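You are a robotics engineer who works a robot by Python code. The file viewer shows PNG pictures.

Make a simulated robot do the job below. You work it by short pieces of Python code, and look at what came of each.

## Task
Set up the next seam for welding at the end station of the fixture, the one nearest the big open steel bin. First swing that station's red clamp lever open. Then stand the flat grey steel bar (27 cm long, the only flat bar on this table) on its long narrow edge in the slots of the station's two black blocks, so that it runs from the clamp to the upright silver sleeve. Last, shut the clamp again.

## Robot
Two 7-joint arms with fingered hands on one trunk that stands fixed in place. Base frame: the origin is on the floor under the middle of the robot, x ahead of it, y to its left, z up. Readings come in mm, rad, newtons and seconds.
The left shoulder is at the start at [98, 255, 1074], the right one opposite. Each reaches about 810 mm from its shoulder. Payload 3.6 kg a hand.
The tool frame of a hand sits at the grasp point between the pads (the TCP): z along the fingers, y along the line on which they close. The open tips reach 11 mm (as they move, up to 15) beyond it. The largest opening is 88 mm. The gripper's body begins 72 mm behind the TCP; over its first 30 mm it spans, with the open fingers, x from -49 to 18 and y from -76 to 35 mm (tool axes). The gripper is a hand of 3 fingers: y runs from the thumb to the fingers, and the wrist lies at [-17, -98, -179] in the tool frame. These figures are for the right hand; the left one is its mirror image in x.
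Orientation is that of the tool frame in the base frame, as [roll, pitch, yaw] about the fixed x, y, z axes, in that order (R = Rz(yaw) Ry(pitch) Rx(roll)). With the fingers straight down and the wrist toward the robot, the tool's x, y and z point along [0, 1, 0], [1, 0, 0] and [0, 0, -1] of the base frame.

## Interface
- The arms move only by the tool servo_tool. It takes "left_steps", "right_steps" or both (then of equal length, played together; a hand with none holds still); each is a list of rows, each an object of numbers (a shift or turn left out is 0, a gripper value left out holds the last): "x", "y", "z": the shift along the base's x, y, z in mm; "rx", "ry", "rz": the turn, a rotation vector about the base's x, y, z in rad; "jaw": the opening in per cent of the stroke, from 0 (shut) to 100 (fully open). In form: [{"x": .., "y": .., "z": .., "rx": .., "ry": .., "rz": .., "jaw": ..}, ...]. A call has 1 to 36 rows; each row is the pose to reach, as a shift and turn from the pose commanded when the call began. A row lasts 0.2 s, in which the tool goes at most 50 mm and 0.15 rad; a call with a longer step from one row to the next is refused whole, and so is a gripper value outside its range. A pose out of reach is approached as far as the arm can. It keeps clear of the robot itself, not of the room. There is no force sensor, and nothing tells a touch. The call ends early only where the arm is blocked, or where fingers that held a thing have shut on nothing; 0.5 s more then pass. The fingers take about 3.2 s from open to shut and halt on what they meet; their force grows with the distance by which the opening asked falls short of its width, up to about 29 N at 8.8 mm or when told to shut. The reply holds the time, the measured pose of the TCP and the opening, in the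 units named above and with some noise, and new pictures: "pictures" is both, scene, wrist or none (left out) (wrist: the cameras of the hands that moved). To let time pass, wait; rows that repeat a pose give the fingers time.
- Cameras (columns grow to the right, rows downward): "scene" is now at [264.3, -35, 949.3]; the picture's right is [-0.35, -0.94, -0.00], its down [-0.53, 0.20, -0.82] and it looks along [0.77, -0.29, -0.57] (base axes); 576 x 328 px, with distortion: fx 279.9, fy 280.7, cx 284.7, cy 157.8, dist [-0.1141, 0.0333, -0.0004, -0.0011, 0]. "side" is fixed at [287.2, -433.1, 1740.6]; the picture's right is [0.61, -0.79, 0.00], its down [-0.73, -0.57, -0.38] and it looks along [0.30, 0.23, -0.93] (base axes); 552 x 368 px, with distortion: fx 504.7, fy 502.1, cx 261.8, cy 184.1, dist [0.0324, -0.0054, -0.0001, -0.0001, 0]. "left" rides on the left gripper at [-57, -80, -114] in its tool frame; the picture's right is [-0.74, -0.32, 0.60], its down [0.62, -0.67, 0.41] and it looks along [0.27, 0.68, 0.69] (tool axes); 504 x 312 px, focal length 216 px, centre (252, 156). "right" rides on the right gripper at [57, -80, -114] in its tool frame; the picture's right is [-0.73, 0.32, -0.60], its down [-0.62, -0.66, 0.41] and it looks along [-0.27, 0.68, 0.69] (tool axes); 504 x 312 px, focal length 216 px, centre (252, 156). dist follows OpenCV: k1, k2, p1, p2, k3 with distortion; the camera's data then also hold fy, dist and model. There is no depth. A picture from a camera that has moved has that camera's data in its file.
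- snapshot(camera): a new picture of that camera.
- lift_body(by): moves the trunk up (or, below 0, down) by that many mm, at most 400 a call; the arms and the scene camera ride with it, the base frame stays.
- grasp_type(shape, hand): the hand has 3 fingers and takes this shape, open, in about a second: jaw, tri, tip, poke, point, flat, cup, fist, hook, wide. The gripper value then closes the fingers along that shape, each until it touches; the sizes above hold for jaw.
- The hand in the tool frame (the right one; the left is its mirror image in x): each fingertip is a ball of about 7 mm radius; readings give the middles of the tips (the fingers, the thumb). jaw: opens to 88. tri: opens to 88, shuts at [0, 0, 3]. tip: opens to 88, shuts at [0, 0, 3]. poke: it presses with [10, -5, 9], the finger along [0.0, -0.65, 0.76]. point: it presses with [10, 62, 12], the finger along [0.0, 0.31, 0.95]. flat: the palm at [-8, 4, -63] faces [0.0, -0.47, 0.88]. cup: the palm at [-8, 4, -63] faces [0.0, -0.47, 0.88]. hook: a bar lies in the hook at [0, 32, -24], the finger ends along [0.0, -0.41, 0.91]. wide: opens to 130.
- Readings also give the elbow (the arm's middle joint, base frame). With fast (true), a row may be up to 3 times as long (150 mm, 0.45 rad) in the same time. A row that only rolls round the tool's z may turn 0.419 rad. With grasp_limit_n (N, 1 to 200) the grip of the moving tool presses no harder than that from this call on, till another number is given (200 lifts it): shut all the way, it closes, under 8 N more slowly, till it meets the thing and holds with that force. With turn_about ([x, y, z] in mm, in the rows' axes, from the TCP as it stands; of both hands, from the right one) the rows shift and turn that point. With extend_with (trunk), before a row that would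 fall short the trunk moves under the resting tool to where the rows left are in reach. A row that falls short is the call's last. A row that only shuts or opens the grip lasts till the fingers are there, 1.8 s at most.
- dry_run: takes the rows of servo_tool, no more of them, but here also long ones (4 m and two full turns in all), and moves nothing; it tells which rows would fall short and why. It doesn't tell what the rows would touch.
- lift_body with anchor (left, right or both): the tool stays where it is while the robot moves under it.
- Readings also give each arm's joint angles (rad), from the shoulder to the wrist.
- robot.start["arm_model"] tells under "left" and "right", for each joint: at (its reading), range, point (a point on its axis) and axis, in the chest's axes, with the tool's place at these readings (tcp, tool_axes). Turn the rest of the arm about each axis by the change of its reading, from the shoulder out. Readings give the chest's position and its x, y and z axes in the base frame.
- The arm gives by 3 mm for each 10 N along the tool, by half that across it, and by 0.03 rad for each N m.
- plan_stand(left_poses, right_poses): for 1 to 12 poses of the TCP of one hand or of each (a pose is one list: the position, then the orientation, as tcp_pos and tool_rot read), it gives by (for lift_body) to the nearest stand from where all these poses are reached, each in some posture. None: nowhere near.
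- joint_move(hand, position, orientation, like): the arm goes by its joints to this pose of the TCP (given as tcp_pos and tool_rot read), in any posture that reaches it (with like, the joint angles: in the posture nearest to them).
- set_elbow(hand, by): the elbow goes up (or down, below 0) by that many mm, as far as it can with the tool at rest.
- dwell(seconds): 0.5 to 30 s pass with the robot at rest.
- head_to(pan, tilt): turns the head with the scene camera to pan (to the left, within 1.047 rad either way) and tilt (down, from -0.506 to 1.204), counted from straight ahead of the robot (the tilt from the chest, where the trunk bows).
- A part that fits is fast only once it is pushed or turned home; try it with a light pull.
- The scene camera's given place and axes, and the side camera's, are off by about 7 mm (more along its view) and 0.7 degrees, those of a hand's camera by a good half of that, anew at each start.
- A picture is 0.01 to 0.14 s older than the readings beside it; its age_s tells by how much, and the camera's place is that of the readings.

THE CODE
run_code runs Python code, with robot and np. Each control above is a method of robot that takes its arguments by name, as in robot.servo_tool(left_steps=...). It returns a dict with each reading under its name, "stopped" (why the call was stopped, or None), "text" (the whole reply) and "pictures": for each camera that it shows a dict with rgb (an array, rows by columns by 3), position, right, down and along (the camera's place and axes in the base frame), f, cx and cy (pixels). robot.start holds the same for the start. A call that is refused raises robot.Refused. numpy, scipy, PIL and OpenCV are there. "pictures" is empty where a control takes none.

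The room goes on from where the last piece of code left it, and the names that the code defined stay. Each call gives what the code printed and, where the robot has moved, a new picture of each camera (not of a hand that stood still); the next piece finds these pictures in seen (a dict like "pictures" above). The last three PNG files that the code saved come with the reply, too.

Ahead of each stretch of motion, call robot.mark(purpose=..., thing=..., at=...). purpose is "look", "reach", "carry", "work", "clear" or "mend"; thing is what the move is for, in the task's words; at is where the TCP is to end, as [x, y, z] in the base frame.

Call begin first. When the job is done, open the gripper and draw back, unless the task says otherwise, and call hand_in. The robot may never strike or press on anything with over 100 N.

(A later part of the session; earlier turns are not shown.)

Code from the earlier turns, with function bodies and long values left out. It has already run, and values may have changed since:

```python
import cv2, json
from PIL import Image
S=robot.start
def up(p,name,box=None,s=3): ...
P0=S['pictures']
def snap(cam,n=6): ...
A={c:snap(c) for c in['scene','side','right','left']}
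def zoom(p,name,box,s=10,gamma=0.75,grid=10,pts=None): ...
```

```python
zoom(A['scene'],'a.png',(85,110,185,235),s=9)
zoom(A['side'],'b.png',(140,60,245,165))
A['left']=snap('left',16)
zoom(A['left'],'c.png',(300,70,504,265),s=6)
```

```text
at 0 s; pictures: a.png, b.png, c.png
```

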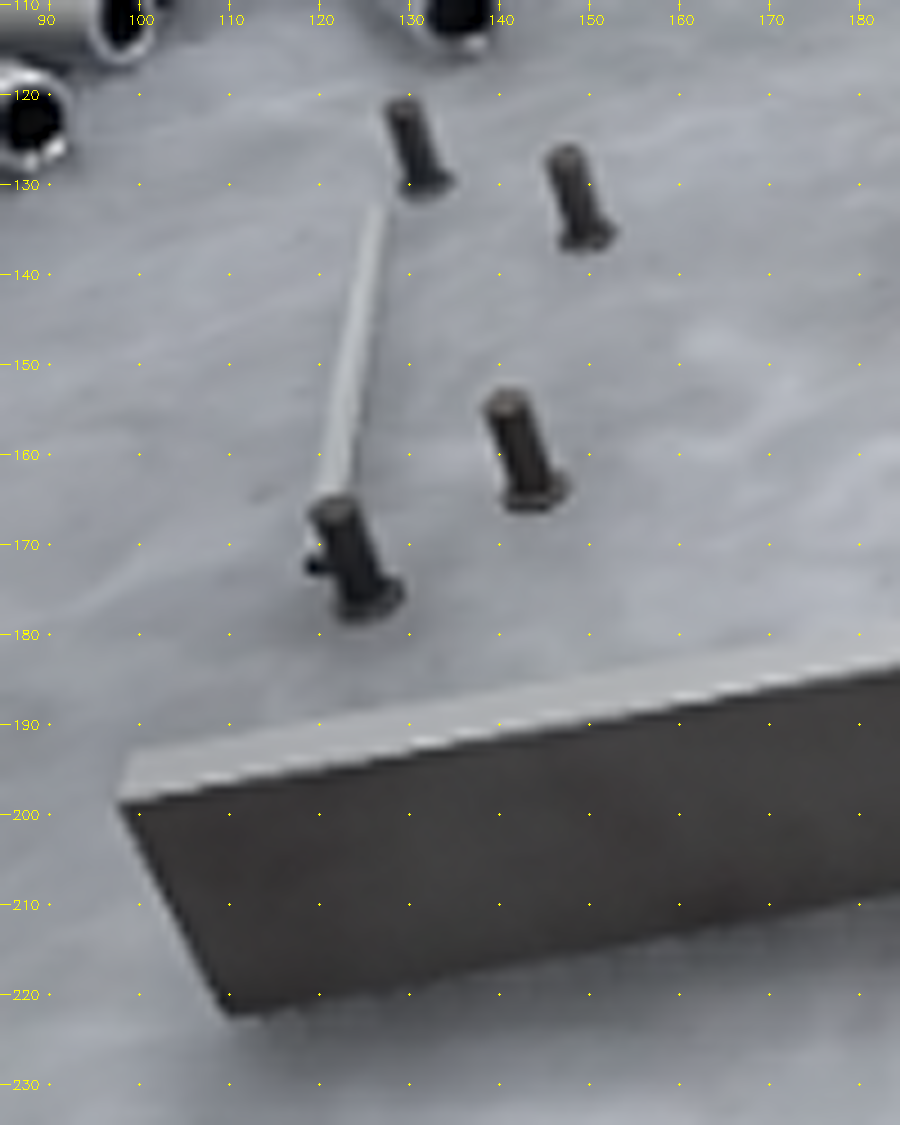

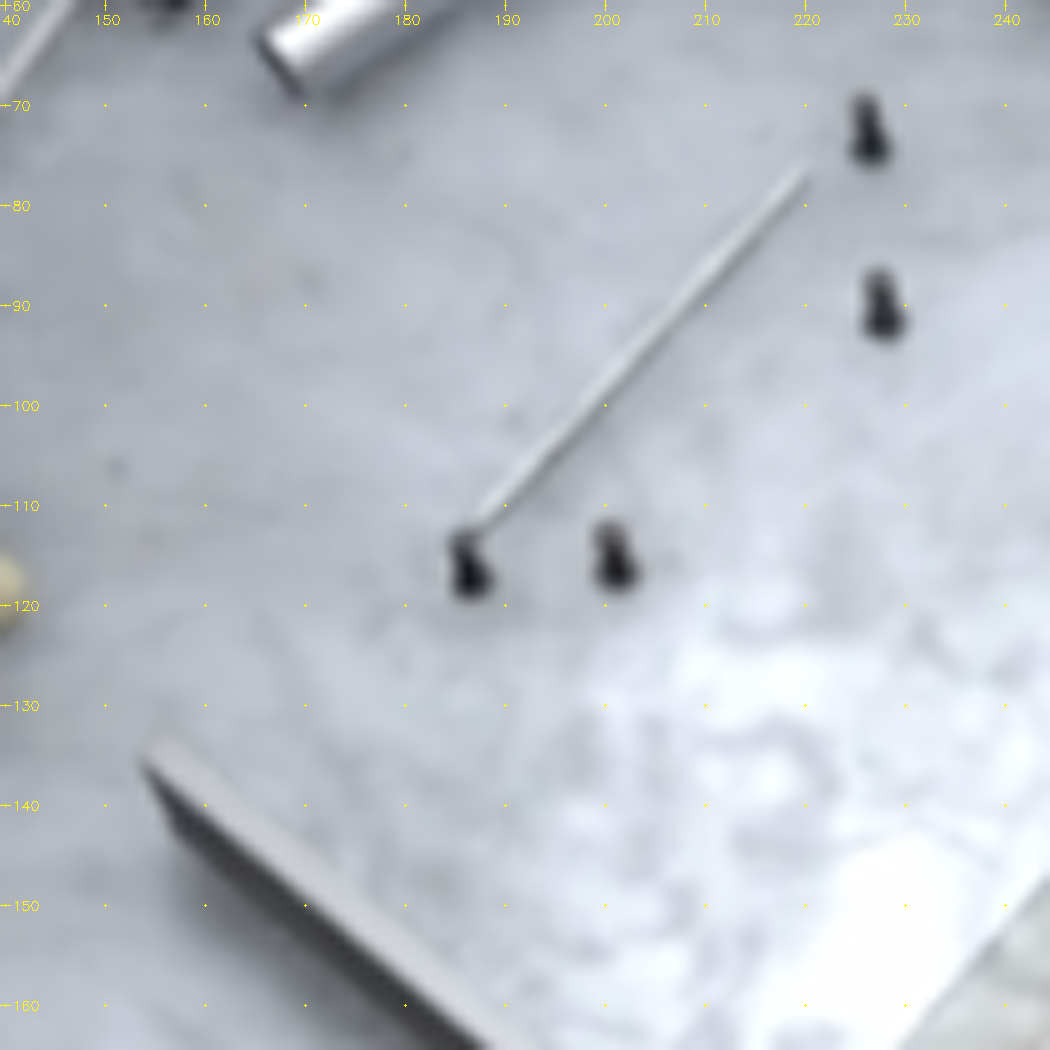

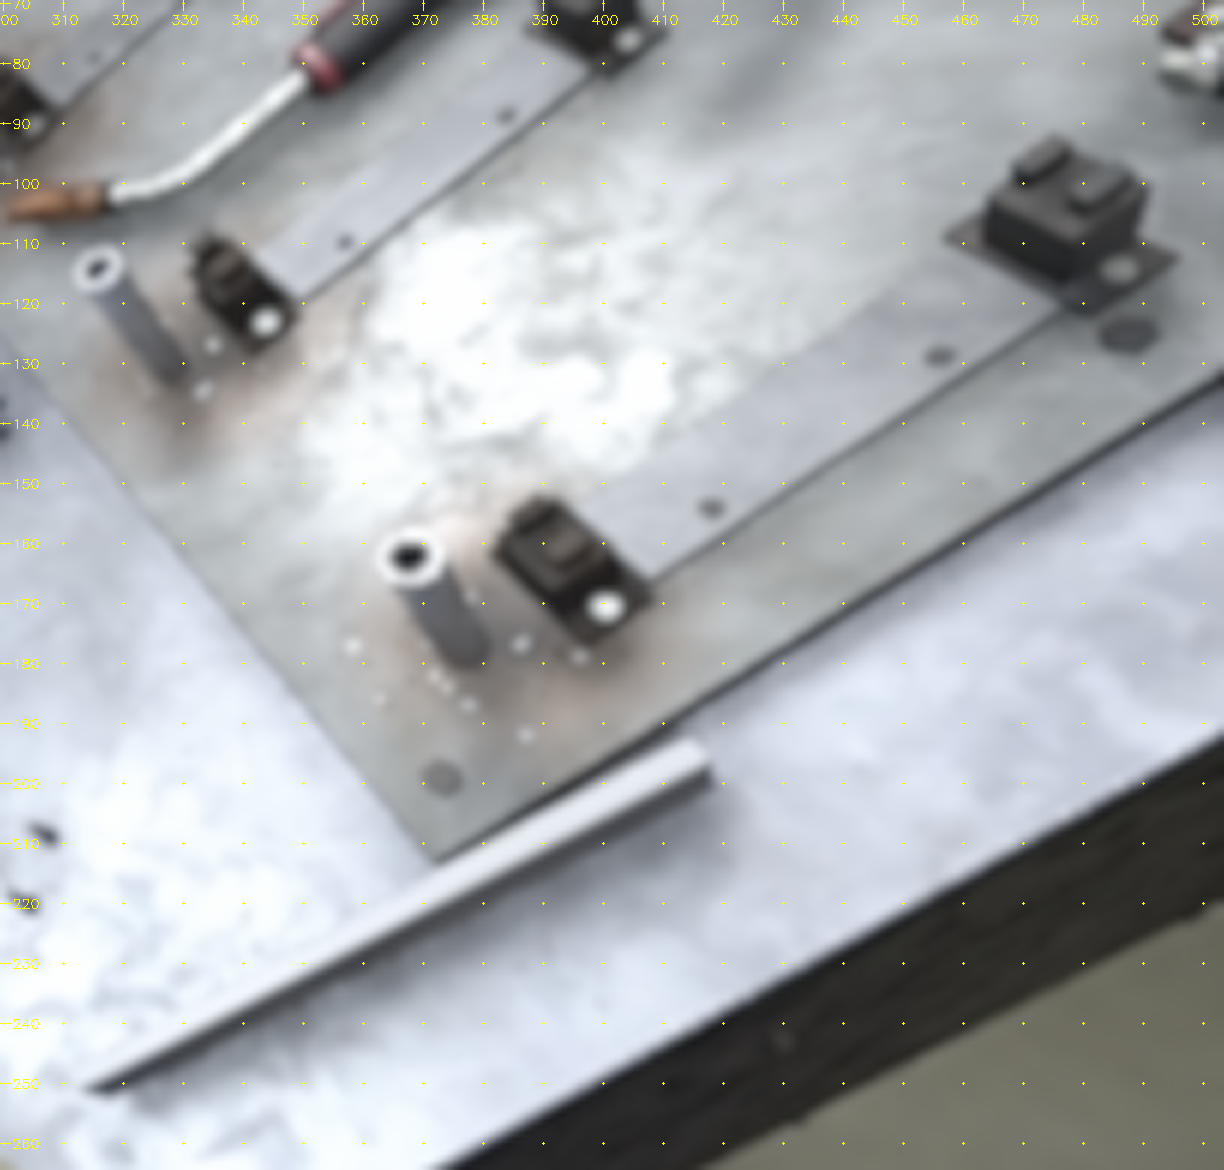

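```python
from scipy.spatial.transform import Rotation as Rot
from scipy.optimize import least_squares
np.set_printoptions(precision=2,suppress=True,linewidth=160)
CAL={c:np.zeros(6) for c in['scene','side','right','left']}
def campose(p,cal):
    R=np.stack([p['right'],p['down'],p['along']],1); U,_,Vt=np.linalg.svd(R); R=U@Vt
    return np.array(p['position'])+R@cal[:3], R@Rot.from_rotvec(cal[3:]).as_matrix()
def proj(p,X,cal=None):
    if cal is None: cal=CAL[p['cam']]
    t,R=campose(p,cal); Y=(np.atleast_2d(X)-t)@R; x=Y[:,0]/Y[:,2]; y=Y[:,1]/Y[:,2]
    if 'dist' in p:
        k1,k2,p1,p2,k3=p['dist']; r2=x*x+y*y; f=1+k1*r2+k2*r2**2+k3*r2**3
        x,y=x*f+2*p1*x*y+p2*(r2+2*x*x), y*f+p1*(r2+2*y*y)+2*p2*x*y
    o=np.stack([p['f']*x+p['cx']-.5,p.get('fy',p['f'])*y+p['cy']-.5],1)
    return o if np.ndim(X)>1 else o[0]
def ray(p,uv):
    t,R=campose(p,CAL[p['cam']])
    K=np.array([[p['f'],0,p['cx']-.5],[0,p.get('fy',p['f']),p['cy']-.5],[0,0,1.]])
    xy=cv2.undistortPointsIter(np.array([[uv]],float),K,np.array(p.get('dist',np.zeros(5)),float),None,None,(3,50,1e-9))[0,0]
    d=R@np.array([xy[0],xy[1],1]); return t,d/np.linalg.norm(d)
def onplane(p,uv,n,c):
    t,d=ray(p,uv); n=np.array(n,float); return t+d*(c-n@t)/(n@d)
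def onz(p,uv,z): return onplane(p,uv,[0,0,1],z)
def tri(obs):
    M=np.zeros((3,3));b=np.zeros(3)
    for v,uv in obs.items():
        t,d=ray(V[v],uv); Q=np.eye(3)-np.outer(d,d); M+=Q;b+=Q@t
    X=np.linalg.solve(M,b)
    r=least_squares(lambda X:np.concatenate([proj(V[v],X)-uv for v,uv in obs.items()]),X)
    return r.x,r.fun
for c in A: A[c]['cam']=c
V={'sc':A['scene'],'si':A['side'],'r':A['right'],'l':A['left']}
O={
'sl1':dict(sc=(272.94,83.83),si=(257.0,155.2),r=(98.2,23.0),l=(367.8,162.2)),
'hex1':dict(sc=(255.83,161.6),si=(231.9,176.6),r=(58.5,51.0),l=(373.0,199.2)),
'sb1':dict(sc=(334.8,132.2),si=(291.8,203.0),r=(130.6,92.2),l=(418.0,154.2)),
'scr1':dict(sc=(308.2,140.5),si=(269.0,192.5),r=(105.9,77.2),l=(400.3,170.5)),
'barRtn':dict(sc=(319.2,159.7),si=(244.0,210.2),r=(71.0,82.1)),
'barRtf':dict(sc=(316.7,155.3),si=(246.4,207.2),r=(75.6,80.3)),
'barRbn':dict(sc=(317.5,182.1),si=(244.2,215.3),r=(70.7,93.7)),
'a':dict(sc=(287.2,146.3),si=(260.8,182.6),r=(96.0,67.9),l=(386.3,176.8)),
'b':dict(sc=(269.5,153.2),si=(247.0,177.4),r=(79.0,58.8),l=(377.7,187.0)),
'c':dict(sc=(278.1,155.9),si=(246.9,183.7),r=(78.5,64.0)),
'd':dict(sc=(279.9,159.6),si=(243.9,187.2),r=(74.0,65.8)),
'e':dict(sc=(248.9,139.9),si=(244.8,163.9),l=(358.3,177.2)),
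'f':dict(sc=(298.6,150.2),si=(260.2,191.8),r=(94.8,75.1),l=(396.2,179.0)),
'hex2':dict(sc=(407.2,130.0),si=(335.1,249.8),r=(170.7,138.7),l=(487.5,125.0)),
'scr2':dict(sc=(407.5,120.9),si=(345.8,246.6),r=(180.7,136.6),l=(486.2,114.2)),
'sb2':dict(sc=(379.8,123.5),si=(326.7,227.3),r=(163.8,119.3),l=(456.0,128.8)),
'plc':dict(sc=(470.7,126.3),si=(384.8,300.5),r=(210,181.7)),
'barLtn':dict(sc=(97.5,198.7),si=(153.6,135.5),l=(312.8,250.7)),
'barLbn':dict(sc=(109.8,222.6),si=(157.0,142.8)),
's1':dict(sc=(121.7,165.9),si=(185.9,113.8)),
's2':dict(sc=(140.8,154.3),si=(200.5,113.0)),
's3':dict(sc=(147.3,126.7),si=(227.4,87.7)),
's4':dict(sc=(129.3,121.4),si=(226.0,70.1)),
'sl2':dict(sc=(234.8,51.2),si=(313.2,82.8),l=(315.7,114.2)),
}
def BA(verbose=True,extra=None):
    names=list(O); cams=list(CAL)
    X0=np.array([tri(O[n])[0] for n in names])
    sig={c:(np.array([4,4,7,.008,.008,.008]) if c in('scene','side') else np.array([2.3,2.3,4,.0045,.0045,.0045])) for c in cams}
    idx={v:[i for i,n in enumerate(names) if v in O[n]] for v in V}
    uv={v:np.array([O[names[i]][v] for i in idx[v]]) for v in V}
    def f(x):
        cal={c:x[6*i:6*i+6] for i,c in enumerate(cams)}; X=x[6*len(cams):].reshape(-1,3); r=[]
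        for v in V:
            if idx[v]: r.append(((proj(V[v],X[idx[v]],cal[V[v]['cam']])-uv[v])/0.3).ravel())
        for c in cams: r.append(cal[c]/sig[c])
        D=dict(zip(names,X))
        r.append(np.array([(D['hex1'][2]-D['hex2'][2])/.3,(D['scr1'][2]-D['scr2'][2])/.3,(D['sl1'][2]-D['sl2'][2])/.4,(D['barLtn'][2]-D['barRtn'][2])/.3,(D['s1'][2]-D['s4'][2])/.5]))
        if extra: r.append(extra(D,cal))
        return np.concatenate(r)
    r=least_squares(f,np.concatenate([CAL[c] for c in cams]+[X0.ravel()]),x_scale='jac',loss='soft_l1',f_scale=2)
    C=np.linalg.inv(r.jac.T@r.jac); sd=np.sqrt(np.diag(C))
    for i,c in enumerate(cams): CAL[c]=r.x[6*i:6*i+6]; print(c,CAL[c][:3],np.degrees(CAL[c][3:]))
    X=r.x[6*len(cams):].reshape(-1,3); sd=sd[6*len(cams):].reshape(-1,3)
    if verbose:
        for n,x,s in zip(names,X,sd): print(n,x,s,'res %.2f'%np.abs(tri(O[n])[1]).max())
    return dict(zip(names,X))
D=BA()
print(np.linalg.norm(D['barLtn']-D['barRtn']))
```

```text
scene [0.07 0.75 3.81] [0.38 0.45 0.03]
side [-2.01  0.81  3.07] [-0.11 -0.25  0.6 ]
right [ 0.3  -0.15  5.68] [-0.01  0.03 -0.37]
left [-0.86  0.04 -6.62] [-0.09 -0.01  0.1 ]
sl1 [ 621.91 -155.96  815.21] [3.7  2.04 4.13] res 0.12
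hex1 [ 582.25 -114.99  720.22] [3.65 2.18 4.73] res 0.47
sb1 [ 609.56 -256.62  726.11] [3.78 2.04 4.7 ] res 0.25
scr1 [ 599.65 -203.94  726.88] [3.72 2.02 4.68] res 0.17
barRtn [ 532.16 -187.94  738.27] [3.35 1.97 4.54] res 0.35
barRtf [ 540.84 -188.7   739.33] [3.38 1.97 4.55] res 0.27
barRbn [ 532.06 -187.8   701.08] [3.4  2.   4.82] res 0.39
a [ 609.84 -173.24  717.05] [3.79 2.08 4.77] res 0.16
b [ 601.32 -141.72  716.66] [3.75 2.13 4.77] res 0.23
c [ 589.77 -151.02  716.94] [3.69 2.1  4.76] res 0.11
d [ 579.73 -150.42  716.74] [3.64 2.09 4.75] res 0.13
e [ 627.47 -117.62  730.39] [4.04 2.24 4.72] res 4.38
f [ 592.43 -185.28  717.47] [3.69 2.04 4.75] res 0.18
hex2 [ 582.01 -387.17  720.17] [3.7  2.37 4.73] res 0.10
scr2 [ 599.32 -401.22  726.93] [3.8  2.43 4.69] res 0.16
sb2 [ 609.29 -346.51  726.31] [3.83 2.23 4.72] res 0.17
plc [ 556.7  -523.14  716.15] [3.73 3.07 4.87] res 0.21
barLtn [550.12  80.   738.28] [3.56 3.09 4.55] res 0.53
barLbn [551.15  80.53 698.76] [3.81 3.19 5.03] res 0.21
s1 [642.29  68.24 718.75] [4.18 3.15 4.86] res 0.01
s2 [664.39  42.67 718.79] [4.31 3.02 4.85] res 0.01
s3 [754.87  35.6  719.6 ] [4.9  3.12 4.92] res 0.04
s4 [791.85  69.36 718.88] [5.16 3.37 4.88] res 0.04
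sl2 [ 830.52 -147.83  815.18] [5.14 2.41 4.17] res 0.20
268.5390188122181
at 0 s; pictures: none, as the robot has not moved
```

```python
del O['e']
D=BA(False)
for n in['sl1','barRtn','barRtf','barLtn','barRbn','barLbn','hex1','hex2']: print(n,D[n])
T={
'redbase':dict(sc=(440.5,59.5),si=(389.5,243.3),r=(227,128)),
'redtip':dict(sc=(422.3,37),si=(370.3,222),r=(217,103.3)),
'padtip':dict(sc=(420,88),si=(370.8,241.6),r=(205.8,130.8)),
'baseNL':dict(sc=(441,104.2),si=(372.8,264.3),r=(205.2,150.8)),
'baseNR':dict(sc=(466.3,99.3),si=(402.8,286.3),r=(227.6,167.6)),
'pivN':dict(sc=(461.5,78.5),si=(404,270.5),r=(234,155)),
'b1_topNR':dict(sc=(315,119.8),si=(276.3,188.7),r=(115.5,71)),
'b1_topNL':dict(sc=(299.2,122.6),si=(266.4,181.8),r=(104.5,62.3)),
'b1_jN_NR':dict(sc=(311.5,111.3),si=(274.5,183.8),r=(115.8,65.4)),
'b1_jN_NL':dict(sc=(301.5,113),si=(268.3,179.8),r=(108.5,59.3)),
'b1_jF_NR':dict(sc=(306,106.2),si=(280.5,177),r=(122.6,61)),
'b1_jF_NL':dict(sc=(296.3,107.5),si=(274.3,173),r=(115.8,55.3)),
'b2_jF_NR':dict(sc=(405,91.8),si=(360,231.5),r=(196,122.2)),
'b2_jF_NL':dict(sc=(398,93),si=(354,227.6),r=(191.6,118.6)),
'b2_jN_NR':dict(sc=(413,95.5),si=(354.6,239.5),r=(191.7,127.6)),
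'b2_jN_NL':dict(sc=(405.6,97),si=(348.6,235.4),r=(186.9,124)),
}
for n,o in T.items():
    x,r=tri(o); print(n,x,np.abs(r).max().round(2))
# ortho view on the plane x=622 from scene & right
def ortho(p,o,ex,ey,w,h,s=5):
    uu,vv=np.meshgrid(np.arange(w*s)/s,np.arange(h*s)/s)
    X=np.array(o)+uu.reshape(-1,1)*np.array(ex)+vv.reshape(-1,1)*np.array(ey)
    q=proj(p,X).astype(np.float32).reshape(h*s,w*s,2)
    im=cv2.remap(p['rgb'].astype(np.float32),q[...,0],q[...,1],cv2.INTER_CUBIC)
    return np.clip(255*(np.clip(im,0,255)/255)**.75,0,255).astype(np.uint8).copy()
def orthox(p,x,y0=-380,z0=900,w=240,h=200,s=4):
    im=ortho(p,[x,y0,z0],[0,-1,0],[0,0,-1],w,h,s)
    for a in range(0,w,20):
        cv2.putText(im,str(y0-a),(a*s-15,12),0,.4,(255,255,0),1)
        for b in range(0,h,20): cv2.circle(im,(a*s,b*s),1,(255,255,0),-1)
    for b in range(0,h,20): cv2.putText(im,str(z0-b),(2,b*s+4),0,.4,(255,255,0),1)
    return im
Image.fromarray(orthox(V['sc'],622,s=5)).save('a.png')
Image.fromarray(orthox(V['r'],622,s=5)).save('b.png')
zoom(A['side'],'c.png',(410,45,530,215),s=7)
```

```text
scene [0.22 0.85 3.64] [0.39 0.45 0.02]
side [-1.72  0.39  3.34] [-0.15 -0.28  0.57]
right [ 0.25 -0.12  5.52] [-0.01  0.02 -0.38]
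left [-0.84  0.08 -6.96] [-0.07 -0.02  0.14]
sl1 [ 621.57 -155.91  815.35]
barRtn [ 531.81 -187.89  738.42]
barRtf [ 540.48 -188.65  739.5 ]
barLtn [549.75  79.92 738.44]
barRbn [ 531.7  -187.76  701.28]
barLbn [550.47  80.3  699.19]
hex1 [ 581.9  -114.95  720.38]
hex2 [ 581.71 -387.04  720.33]
redbase [ 620.7  -465.34  827.85] 0.64
redtip [ 621.75 -414.15  865.02] 0.8
padtip [ 621.26 -435.68  776.87] 0.15
baseNL [ 591.24 -464.42  754.63] 0.59
baseNR [ 590.76 -532.49  756.06] 0.54
pivN [ 604.49 -517.07  793.64] 1.08
b1_topNR [ 605.59 -216.81  756.88] 0.3
b1_topNL [ 605.99 -191.09  756.28] 0.22
b1_jN_NR [ 608.42 -211.88  769.79] 0.88
b1_jN_NL [ 608.18 -195.58  769.81] 0.65
b1_jF_NR [ 628.02 -211.72  770.33] 0.23
b1_jF_NL [ 627.9  -195.67  770.51] 0.41
b2_jF_NR [ 627.58 -407.11  770.75] 0.23
b2_jF_NL [ 628.69 -393.24  769.24] 0.37
b2_jN_NR [ 607.26 -407.61  771.03] 0.37
b2_jN_NL [ 608.65 -393.55  768.9 ] 0.54
at 0 s; pictures: a.png, b.png, c.png
```

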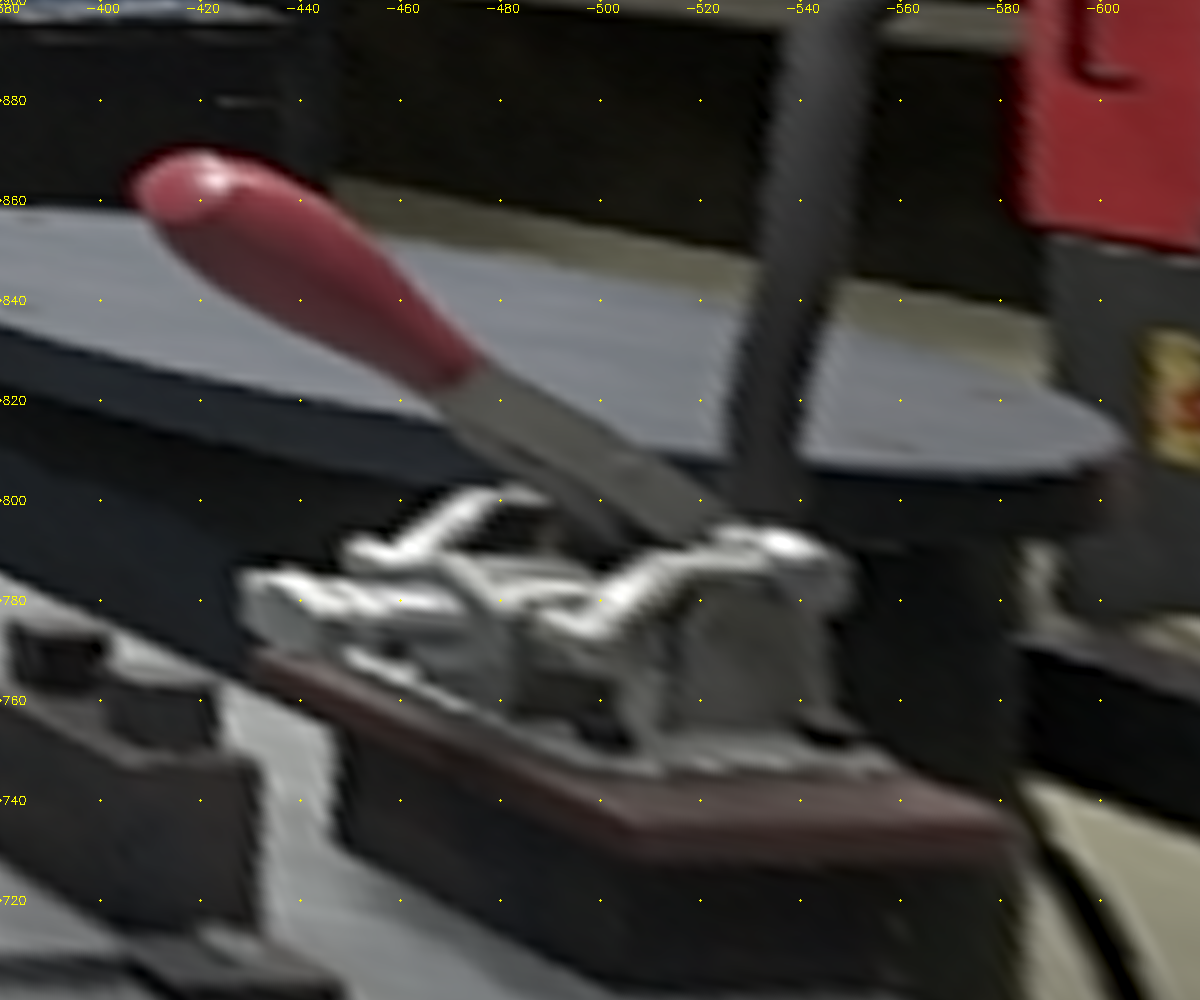

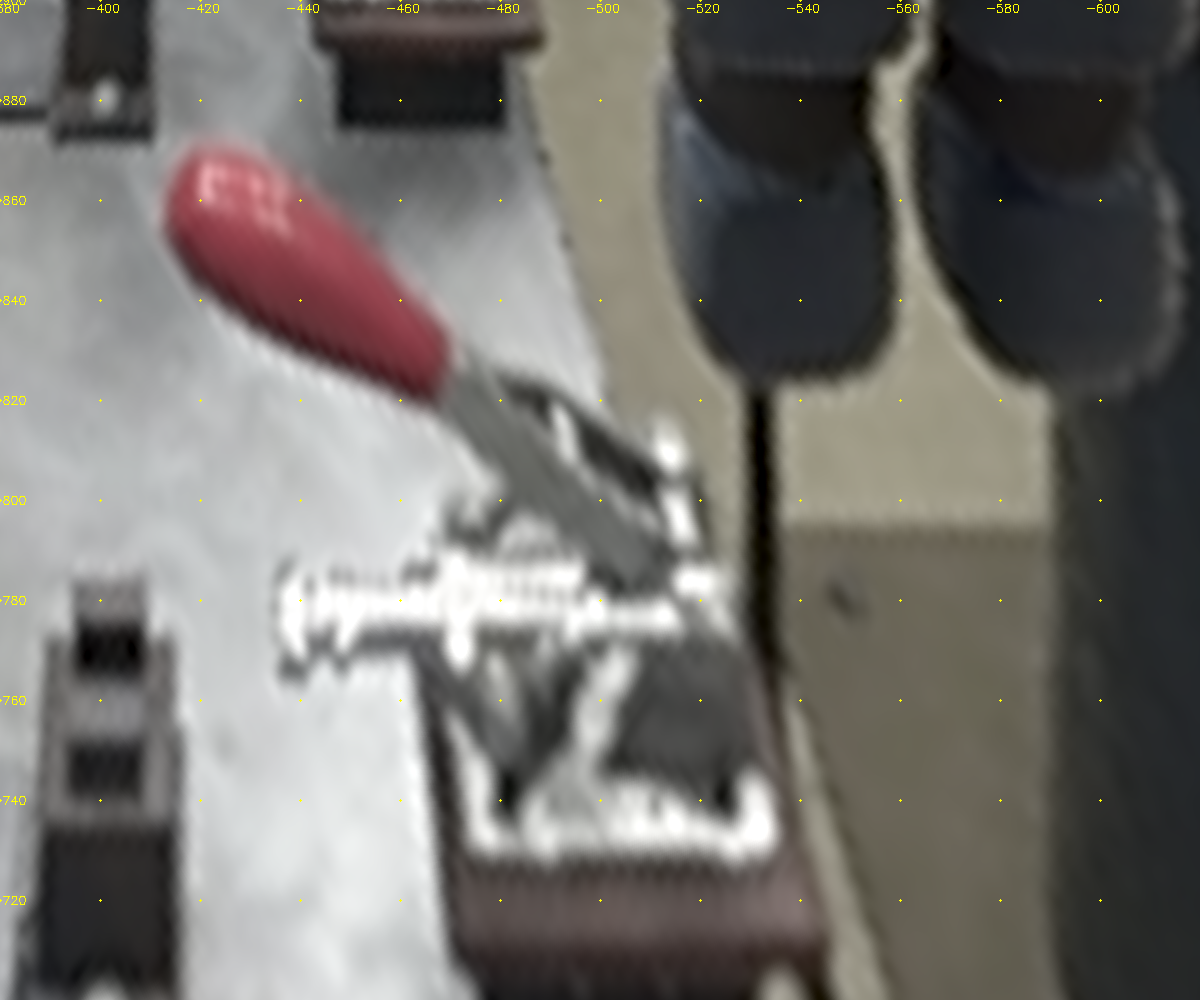

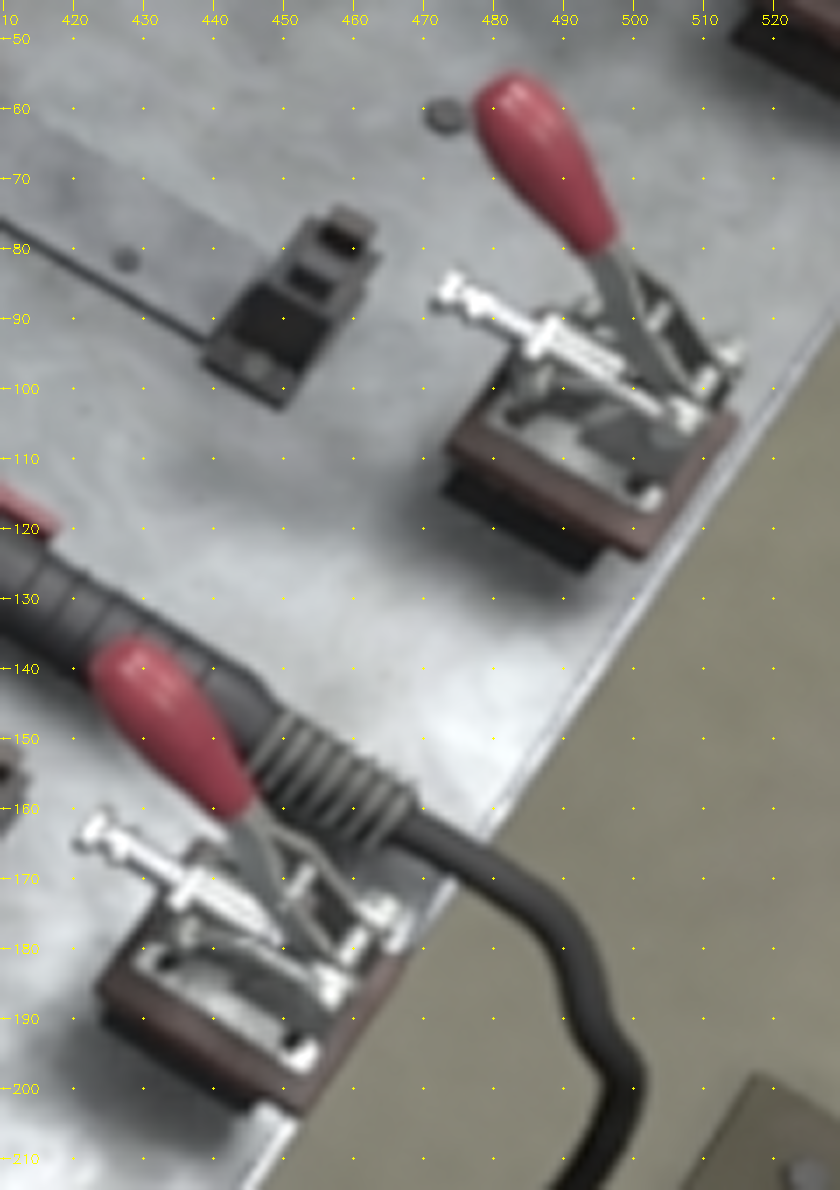

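```python
from scipy.spatial.transform import Slerp
R0=Rot.from_matrix(np.array([[0,1,0],[1,0,0],[0,0,-1.]]).T)
def Rx(d): return Rot.from_rotvec([np.radians(d),0,0])
def Ry(d): return Rot.from_rotvec([0,np.radians(d),0])
def Rz(d): return Rot.from_rotvec([0,0,np.radians(d)])
rr=[robot.snapshot(camera='right') for i in range(10)]
print(rr[0].keys())
try:
    print(np.mean([r['right_tcp_pos'] for r in rr],0),np.std([r['right_tcp_pos'] for r in rr],0))
except Exception as e: print(e)
CMD=[np.array(S['right_tcp_pos']),R0]
def rows_of(poses):
    out=[]
    for q in poses:
        d=q[0]-CMD[0]; w=(q[1]*CMD[1].inv()).as_rotvec()
        r=dict(x=float(d[0]),y=float(d[1]),z=float(d[2]),rx=float(w[0]),ry=float(w[1]),rz=float(w[2]))
        if len(q)>2 and q[2] is not None: r['jaw']=float(q[2])
        out.append(r)
    return out
PIV=np.array([621,-515.5,794.])
def lev(th,r,tilt=None,dx=0):
    t=np.radians(th); return (PIV+np.array([dx,r*np.cos(t),r*np.sin(t)]),Rx(th-90 if tilt is None else tilt)*R0)
seq=[lev(35,170),lev(35,100)]+[lev(t,100) for t in range(45,181,15)]
print(robot.dry_run(right_steps=rows_of(seq))['text'])
seq=[lev(35,170),lev(120,170),(np.array([545,-54,850.]),R0),(np.array([545,-54,728.]),R0),(np.array([545,-54,850.]),R0),(np.array([621,-303,850.]),R0),(np.array([621,-303,785.]),R0)]
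print(robot.dry_run(right_steps=rows_of(seq))['text'])
```

```text
dict_keys(['stopped', 'text', 'taken', 'pictures'])
'right_tcp_pos'
right hand would fall short: row 8, 9, 10, 11, 12 (row 8: joint 1, 5 at its end (1 is at the shoulder); short by 5.0 mm and 0.035 rad; no clear posture reaches the last pose from here; with extend_with the robot looks for a place from which the rows are in reach)
right fingertips at the last pose, as now bent (base frame): [[671.0, -612.0, 806.0], [671.0, -613.0, 786.0], [569.0, -615.0, 796.0]]
right hand would fall short: row 2, 3, 4, 5, 6 (row 2: joint 1, 5 at its end (1 is at the shoulder); short by 12.0 mm and 0.07 rad; another posture of the arm reaches the last pose; with extend_with the robot looks for a place from which the rows are in reach)
right fingertips at the last pose, as now bent (base frame): [[671.0, -293.0, 784.0], [671.0, -313.0, 784.0], [569.0, -303.0, 786.0]]
at 0 s; pictures: scene, side
```

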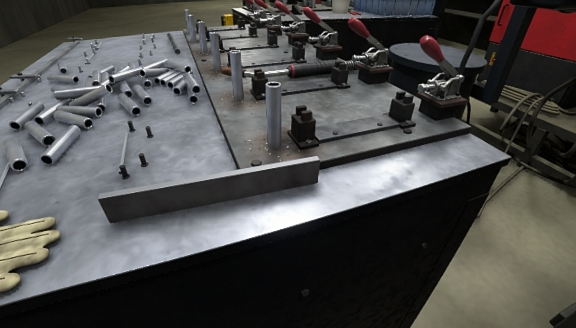

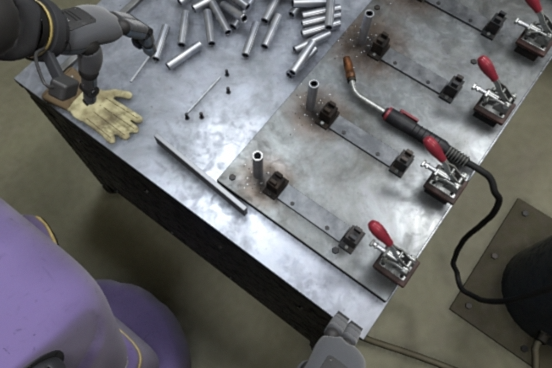

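```python
AM=S['arm_model']['right']; CH=[np.array(S['chest position']),np.array(S['chest axes']).T]
rng=np.array(AM['range'])
def FK(q,full=False):
    R=np.eye(3);t=np.zeros(3);pts=[]
    for i in range(7):
        a=np.array(AM['axis'][i]);a/=np.linalg.norm(a);p=np.array(AM['point'][i])
        pts.append(R@p+t)
        Ri=cv2.Rodrigues(a*(q[i]-AM['at'][i]))[0]; t=t+R@(p-Ri@p); R=R@Ri
    pos=CH[0]+CH[1]@(R@np.array(AM['tcp'])+t); Rt=CH[1]@R@np.array(AM['tool_axes']).T
    if full: return pos,Rt,np.array([CH[0]+CH[1]@p for p in pts])
    return pos,Rt
print(FK(AM['at'],True))
def IK(pose,q0,w=2.):
    def f(q):
        p,R=FK(q); return np.concatenate([p-pose[0],300*cv2.Rodrigues(R@pose[1].as_matrix().T)[0].ravel(),w*(q-q0)])
    r=least_squares(f,np.clip(q0,rng[:,0]+.021,rng[:,1]-.021),bounds=(rng[:,0]+.02,rng[:,1]-.02))
    return r.x,np.linalg.norm(r.fun[:6])
def interp(a,b,n):
    s=Slerp([0,1],Rot.concatenate([a[1],b[1]])); return [(a[0]+(b[0]-a[0])*k/n,s(k/n)) for k in range(1,n+1)]
def sim(seq,q=None):
    q=np.array(AM['at']) if q is None else q; a=CMD
    for b in seq:
        for p in interp(a,b,6): q,e=IK(p,q)
        a=b; print(b[0],q,'err %.1f'%e,'elbow',FK(q,True)[2][3])
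    return q
sim([lev(35,170),lev(35,100)]+[lev(t,100) for t in range(45,181,15)])
```

```text
(array([ 347.75, -468.29, 1060.59]), array([[ 0.,  1.,  0.],
       [ 1., -0., -0.],
       [-0.,  0., -1.]]), array([[  98.  , -186.  , 1073.85],
       [  97.99, -254.1 , 1073.84],
       [  93.12, -343.36, 1046.11],
       [  98.67, -559.5 , 1003.91],
       [ 152.91, -553.94, 1083.7 ],
       [ 249.51, -484.72, 1239.34],
       [ 282.73, -484.87, 1195.49]]))
[ 621.   -376.24  891.51] [-0.94  2.55  0.74  1.75  0.78 -1.43  1.01] err 0.0 elbow [ 352.39 -412.95 1164.36]
[ 621.   -433.58  851.36] [-1.    2.45  0.67  1.7   0.66 -1.31  1.03] err 0.0 elbow [ 341.29 -439.33 1141.97]
[ 621.   -444.79  864.71] [-0.92  2.34  0.68  1.71  0.75 -1.16  0.98] err 0.0 elbow [ 315.7  -464.85 1153.46]
[ 621.  -465.5  880.6] [-0.83  2.19  0.7   1.66  0.94 -0.95  0.82] err 0.0 elbow [ 278.05 -497.32 1154.94]
[ 621.   -489.62  890.59] [-0.81  2.07  0.76  1.54  1.27 -0.78  0.54] err 0.0 elbow [ 250.2  -518.89 1143.66]
[ 621.  -515.5  894. ] [-0.9   1.99  0.88  1.33  1.73 -0.73  0.13] err 0.0 elbow [ 238.18 -529.82 1123.63]
[ 621.   -541.38  890.59] [-1.11  1.99  1.08  1.03  2.22 -0.83 -0.27] err 0.0 elbow [ 246.45 -528.85 1098.87]
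[ 621.  -565.5  880.6] [-1.13  2.07  0.85  0.74  2.84 -0.97 -0.59] err 14.5 elbow [ 267.23 -516.97 1094.11]
[ 621.   -586.21  864.71] [-1.13  1.95  0.92  0.86  2.84 -0.99 -0.49] err 67.6 elbow [ 235.5  -535.23 1088.33]
[ 621.  -602.1  844. ] [-1.13  1.85  0.97  0.96  2.84 -0.99 -0.36] err 123.5 elbow [ 207.58 -547.47 1082.87]
[ 621.   -612.09  819.88] [-1.13  1.76  1.    1.06  2.84 -0.97 -0.22] err 180.4 elbow [ 181.68 -556.   1077.48]
[ 621.  -615.5  794. ] [-1.13  1.67  1.02  1.17  2.84 -0.92 -0.05] err 236.8 elbow [ 156.51 -561.88 1071.95]
at 0 s; pictures: none, as the robot has not moved
```

```python
def lev2(th,r=100,back=0,pitch=10,k=0.55,t0=-42):
    t=np.radians(th); R=Rx(t0+k*(th-35))*Ry(-pitch)*R0
    return (PIV+np.array([0,r*np.cos(t),r*np.sin(t)])-back*R.as_matrix()[:,2],R)
barseq=[(np.array([545,-54,850.]),R0),(np.array([545,-54,728.]),R0),(np.array([621,-303,850.]),R0),(np.array([621,-303,785.]),R0)]
for pitch in (0,12):
    seq=[lev2(35,back=60,pitch=pitch)]+[lev2(t,pitch=pitch) for t in (35,65,95,125,150)]+[lev2(150,back=55,pitch=pitch)]+barseq
    print('pitch',pitch); sim(seq)
    print(robot.dry_run(right_steps=rows_of(seq))['text'])
seq=[lev2(35,back=60)]+[lev2(t) for t in (35,65,95,125,150)]+[lev2(150,back=55)]+barseq
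for q0 in([0.8,0.8,0.5,1.7,1.5,-1.5,0.8],[0.6,0.4,0.5,1.7,1.5,-1.5,0.8],[1.2,1.0,0.0,1.7,1.5,-1.5,0.8]):
    q,e=IK(seq[0],np.array(q0),w=5); print('start',q,e); a=seq[0]
    for b in seq:
        for p in interp(a,b,6): q,e=IK(p,q)
        a=b; print(b[0],q,'err %.1f'%e,'elbow',FK(q,True)[2][3])
```

```text
pitch 0
[ 621.   -393.44  895.95] [-0.89  2.39  0.78  1.76  0.85 -1.26  0.97] err 0.0 elbow [ 322.42 -452.02 1166.64]
[ 621.   -433.58  851.36] [-0.96  2.34  0.72  1.71  0.75 -1.15  1.  ] err 0.0 elbow [ 317.75 -466.02 1144.18]
[ 621.   -473.24  884.63] [-0.84  2.13  0.76  1.63  1.02 -0.91  0.73] err 0.0 elbow [ 266.82 -507.6  1147.27]
[ 621.   -524.22  893.62] [-0.87  2.    0.85  1.39  1.5  -0.75  0.27] err 0.0 elbow [ 239.53 -528.17 1128.72]
[ 621.   -572.86  875.92] [-1.13  2.    1.07  0.98  2.13 -0.8  -0.32] err 0.0 elbow [ 250.35 -526.98 1095.7 ]
[ 621.  -602.1  844. ] [-1.13  2.08  0.74  0.75  2.84 -0.85 -0.69] err 24.7 elbow [ 267.49 -516.97 1091.84]
[ 621.   -622.04  895.26] [-1.13  2.13  0.78  0.53  2.84 -1.04 -0.69] err 20.5 elbow [ 281.18 -507.29 1096.  ]
[545. -54. 850.] [-1.13  2.55  1.19  2.07  0.93 -1.14  1.67] err 59.7 elbow [ 366.42 -406.84 1126.44]
[545. -54. 728.] [-1.13  2.55  0.88  2.06  0.68 -0.89  1.88] err 106.8 elbow [ 365.69 -410.66 1118.27]
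[ 621. -303.  850.] [-0.94  2.3   0.82  1.74  1.15 -0.72  1.14] err 0.0 elbow [ 308.81 -473.67 1147.96]
[ 621. -303.  785.] [-1.06  2.35  0.75  1.68  0.96 -0.61  1.33] err 0.0 elbow [ 327.77 -461.04 1124.13]
right hand would fall short: row 6, 7, 8, 9, 10 (row 6: joint 1, 5 at its end (1 is at the shoulder); short by 15.0 mm and 0.087 rad; another posture of the arm reaches the last pose; with extend_with the robot looks for a place from which the rows are in reach)
right fingertips at the last pose, as now bent (base frame): [[671.0, -293.0, 784.0], [671.0, -313.0, 784.0], [569.0, -303.0, 786.0]]
pitch 12
[ 608.53 -394.31  894.97] [-0.85  2.27  0.71  1.95  0.56 -1.21  1.11] err 0.0 elbow [ 295.22 -481.44 1160.85]
[ 621.   -433.58  851.36] [-0.92  2.25  0.63  1.84  0.44 -1.07  1.17] err 0.0 elbow [ 297.76 -485.56 1142.21]
[ 621.   -473.24  884.63] [-0.75  2.06  0.61  1.76  0.69 -0.75  0.99] err 0.0 elbow [ 242.46 -522.3  1147.02]
[ 621.   -524.22  893.62] [-0.66  1.95  0.54  1.54  1.27 -0.45  0.53] err 0.0 elbow [ 213.83 -537.79 1139.11]
[ 621.   -572.86  875.92] [-1.03  1.88  0.91  1.19  2.2  -0.49 -0.35] err 0.0 elbow [ 214.82 -543.93 1096.28]
[ 621.  -602.1  844. ] [-1.13  1.94  0.84  0.95  2.84 -0.62 -0.76] err 20.2 elbow [ 231.59 -537.24 1085.53]
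[ 609.56 -621.6   894.14] [-1.13  1.97  0.91  0.76  2.84 -0.82 -0.77] err 2.3 elbow [ 239.39 -533.26 1088.97]
[545. -54. 850.] [-1.13  2.55  1.19  2.07  0.93 -1.14  1.67] err 59.7 elbow [ 366.42 -406.84 1126.44]
[545. -54. 728.] [-1.13  2.55  0.88  2.06  0.68 -0.89  1.88] err 106.8 elbow [ 365.69 -410.66 1118.27]
[ 621. -303.  850.] [-0.94  2.3   0.82  1.74  1.15 -0.72  1.14] err 0.0 elbow [ 308.81 -473.67 1147.96]
[ 621. -303.  785.] [-1.04  2.37  0.72  1.68  0.96 -0.59  1.35] err 0.0 elbow [ 329.19 -458.44 1128.08]
right hand would fall short: row 6, 7, 8, 9, 10, 11 (row 6: joint 1, 5 at its end (1 is at the shoulder); short by 11.0 mm and 0.052 rad; another posture of the arm reaches the last pose; with extend_with the robot looks for a place from which the rows are in reach)
right fingertips at the last pose, as now bent (base frame): [[671.0, -293.0, 784.0], [671.0, -313.0, 784.0], [569.0, -303.0, 786.0]]
start [ 0.94  0.79 -0.61  1.93  0.12 -1.58  0.19] 0.21943944837498794
[ 610.58 -394.05  895.27] [ 0.94  0.79 -0.61  1.93  0.12 -1.58  0.19] err 0.0 elbow [ 270.17 -464.    917.5 ]
[ 621.   -433.58  851.36] [ 0.85  0.85 -0.59  1.82  0.12 -1.38  0.22] err 0.0 elbow [ 248.1  -476.86  912.61]
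[ 621.   -473.24  884.63] [ 0.89  1.   -0.47  1.75  0.53 -1.26  0.22] err 0.0 elbow [ 231.84 -508.65  949.58]
[ 621.   -524.22  893.62] [ 0.87  1.06 -0.32  1.52  0.91 -1.12  0.06] err 0.0 elbow [ 218.19 -521.99  964.57]
[ 621.   -572.86  875.92] [ 0.91  1.02 -0.21  1.16  1.25 -1.1  -0.23] err 0.0 elbow [ 228.4  -516.57  963.14]
[ 621.  -602.1  844. ] [ 1.08  0.92 -0.16  0.69  1.41 -1.18 -0.53] err 0.0 elbow [ 264.41 -499.2   971.96]
[ 611.45 -621.73  894.48] [ 1.21  0.97 -0.19  0.65  1.38 -1.27 -0.52] err 0.0 elbow [ 266.51 -507.68 1000.03]
[545. -54. 850.] [ 1.04  0.2  -0.87  1.9   0.29 -1.86  0.94] err 0.0 elbow [ 340.71 -295.07  880.06]
[545. -54. 728.] [ 0.86  0.25 -0.98  1.76  0.14 -1.55  0.99] err 0.0 elbow [ 297.23 -308.71  838.33]
[ 621. -303.  850.] [ 1.    0.73 -0.58  1.74  0.69 -1.46  0.54] err 0.0 elbow [ 288.44 -450.47  921.15]
[ 621. -303.  785.] [ 0.88  0.71 -0.59  1.68  0.61 -1.31  0.53] err 0.0 elbow [ 271.1  -444.21  894.85]
start [ 0.89  0.73 -0.52  1.93  0.08 -1.59  0.11] 0.20982166639162783
[ 610.58 -394.05  895.27] [ 0.89  0.73 -0.52  1.93  0.08 -1.59  0.11] err 0.0 elbow [ 269.62 -451.72  901.7 ]
[ 621.   -433.58  851.36] [ 0.79  0.79 -0.49  1.82  0.08 -1.39  0.14] err 0.0 elbow [ 246.84 -465.07  896.41]
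[ 621.   -473.24  884.63] [ 0.84  0.93 -0.37  1.75  0.49 -1.29  0.15] err 0.0 elbow [ 234.52 -498.44  933.1 ]
[ 621.   -524.22  893.62] [ 0.83  1.   -0.21  1.52  0.86 -1.18  0.01] err 0.0 elbow [ 223.64 -512.55  949.07]
[ 621.   -572.86  875.92] [ 0.89  0.96 -0.1   1.16  1.17 -1.16 -0.25] err 0.0 elbow [ 234.61 -508.35  952.01]
[ 621.  -602.1  844. ] [ 1.07  0.89 -0.06  0.69  1.32 -1.21 -0.54] err 0.0 elbow [ 268.23 -494.73  967.7 ]
[ 611.45 -621.73  894.48] [ 1.2   0.94 -0.09  0.65  1.29 -1.31 -0.53] err 0.0 elbow [ 270.58 -503.82  996.33]
[545. -54. 850.] [ 0.99  0.16 -0.81  1.9   0.22 -1.88  0.86] err 0.0 elbow [ 332.33 -282.09  867.82]
[545. -54. 728.] [ 0.8   0.22 -0.91  1.76  0.09 -1.56  0.92] err 0.0 elbow [ 286.61 -298.22  827.63]
[ 621. -303.  850.] [ 0.96  0.67 -0.49  1.74  0.64 -1.5   0.49] err 0.0 elbow [ 288.84 -438.19  907.01]
[ 621. -303.  785.] [ 0.82  0.64 -0.48  1.68  0.55 -1.36  0.46] err 0.0 elbow [ 269.1  -428.4   877.66]
start [ 1.1   0.91 -0.85  1.93  0.23 -1.55  0.36] 0.18407870882388577
[ 610.58 -394.05  895.27] [ 1.1   0.91 -0.85  1.93  0.23 -1.55  0.36] err 0.0 elbow [ 272.55 -486.8   957.54]
[ 621.   -433.58  851.36] [ 1.01  0.96 -0.86  1.82  0.2  -1.36  0.39] err 0.0 elbow [ 252.83 -497.58  951.81]
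[ 621.   -473.24  884.63] [ 1.05  1.11 -0.74  1.75  0.6  -1.18  0.35] err 0.0 elbow [ 228.5 -525.   985.9]
[ 621.   -524.22  893.62] [ 1.03  1.19 -0.63  1.52  1.02 -0.99  0.17] err 0.0 elbow [ 209.56 -537.95 1002.17]
[ 621.   -572.86  875.92] [ 1.01  1.15 -0.52  1.16  1.44 -0.95 -0.19] err 0.0 elbow [ 217.24 -532.65  994.2 ]
[ 621.  -602.1  844. ] [ 1.12  1.   -0.44  0.69  1.65 -1.09 -0.53] err 0.0 elbow [ 256.28 -509.68  985.68]
[ 611.45 -621.73  894.48] [ 1.25  1.04 -0.46  0.65  1.62 -1.19 -0.52] err 0.0 elbow [ 257.78 -516.31 1011.65]
[545. -54. 850.] [ 1.2   0.31 -1.06  1.9   0.46 -1.79  1.13] err 0.0 elbow [ 361.18 -324.48  919.18]
[545. -54. 728.] [ 1.01  0.33 -1.18  1.76  0.27 -1.51  1.17] err 0.0 elbow [ 324.31 -330.44  871.13]
[ 621. -303.  850.] [ 1.16  0.86 -0.86  1.74  0.81 -1.33  0.68] err 0.0 elbow [ 288.84 -476.39  962.88]
[ 621. -303.  785.] [ 1.05  0.84 -0.89  1.68  0.72 -1.19  0.7 ] err 0.0 elbow [ 278.04 -471.57  938.05]
at 0 s; pictures: scene, side
```

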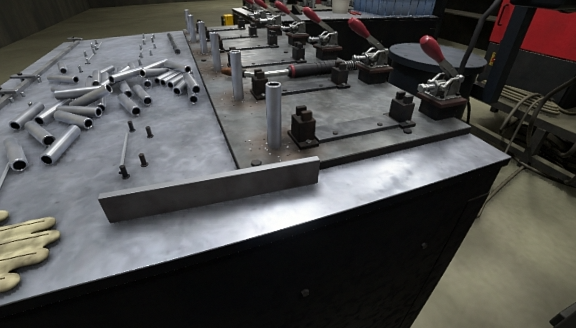

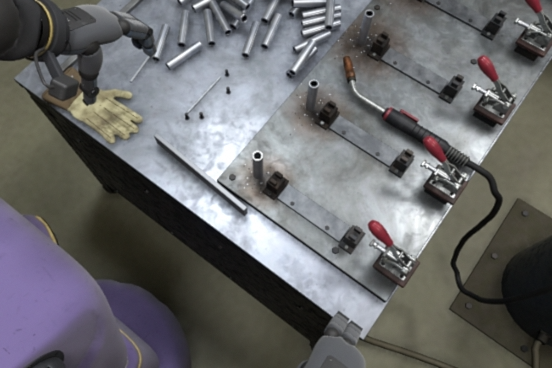

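```python
def lev2(th,r=100,back=0,pitch=5,k=0.6,t0=-42,dx=0):
    t=np.radians(th); R=Rx(t0+k*(th-35))*Ry(-pitch)*R0
    return (PIV+np.array([dx,r*np.cos(t),r*np.sin(t)])-back*R.as_matrix()[:,2],R)
pre=lev2(35,back=85)
qp,e=IK(pre,np.array([1.1,0.91,-0.85,1.93,0.23,-1.55,0.36])); print(pre[0],qp,e)
qa=np.array(AM['at'])
for s in np.linspace(0,1,11):
    p,R,pts=FK(qa+(qp-qa)*s,True); print(round(s,1),p,'z',R[:,2],'fing',p+R@[0,55,5],'elb',pts[3])
up(A['scene'],'a.png',(380,0,576,200),5)
zoom(A['right'],'b.png',(40,260,200,312),s=6,gamma=.5)
```

```text
[ 613.59 -376.93  914.28] [ 1.19  0.81 -0.87  1.87  0.26 -1.7   0.31] 0.00552115651864568
0.0 [ 347.75 -468.29 1060.59] z [ 0. -0. -1.] fing [ 402.76 -468.31 1055.71] elb [  98.67 -559.5  1003.91]
0.1 [ 373.47 -479.06 1036.21] z [-0.01  0.01 -1.  ] fing [ 428.32 -481.99 1030.49] elb [ 110.76 -555.04  987.66]
0.2 [ 400.06 -484.53 1010.33] z [-0.03  0.01 -1.  ] fing [ 454.64 -489.64 1003.61] elb [ 125.92 -549.37  972.88]
0.3 [ 427.41 -484.35  984.51] z [-0.05 -0.01 -1.  ] fing [ 481.71 -490.93  976.83] elb [ 143.82 -542.44  960.19]
0.4 [ 455.26 -478.7   960.33] z [-0.07 -0.05 -1.  ] fing [ 509.34 -486.09  951.94] elb [ 164.01 -534.27  950.15]
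0.5 [ 483.26 -468.2   939.23] z [-0.08 -0.11 -0.99] fing [ 537.27 -475.81  930.57] elb [ 185.98 -524.92  943.21]
0.6 [ 511.03 -453.79  922.45] z [-0.08 -0.19 -0.98] fing [ 565.13 -461.08  914.1 ] elb [ 209.12 -514.51  939.73]
0.7 [ 538.24 -436.54  910.96] z [-0.07 -0.3  -0.95] fing [ 592.59 -442.98  903.62] elb [ 232.81 -503.18  939.92]
0.8 [ 564.59 -417.49  905.5 ] z [-0.04 -0.41 -0.91] fing [ 619.3  -422.5   899.91] elb [ 256.38 -491.11  943.89]
0.9 [ 589.82 -397.44  906.54] z [ 0.01 -0.54 -0.84] fing [ 644.88 -400.39  903.39] elb [ 279.23 -478.51  951.61]
1.0 [ 613.59 -376.93  914.28] z [ 0.09 -0.67 -0.74] fing [ 668.81 -377.05  914.14] elb [ 300.76 -465.61  962.97]
at 0 s; pictures: a.png, b.png
```

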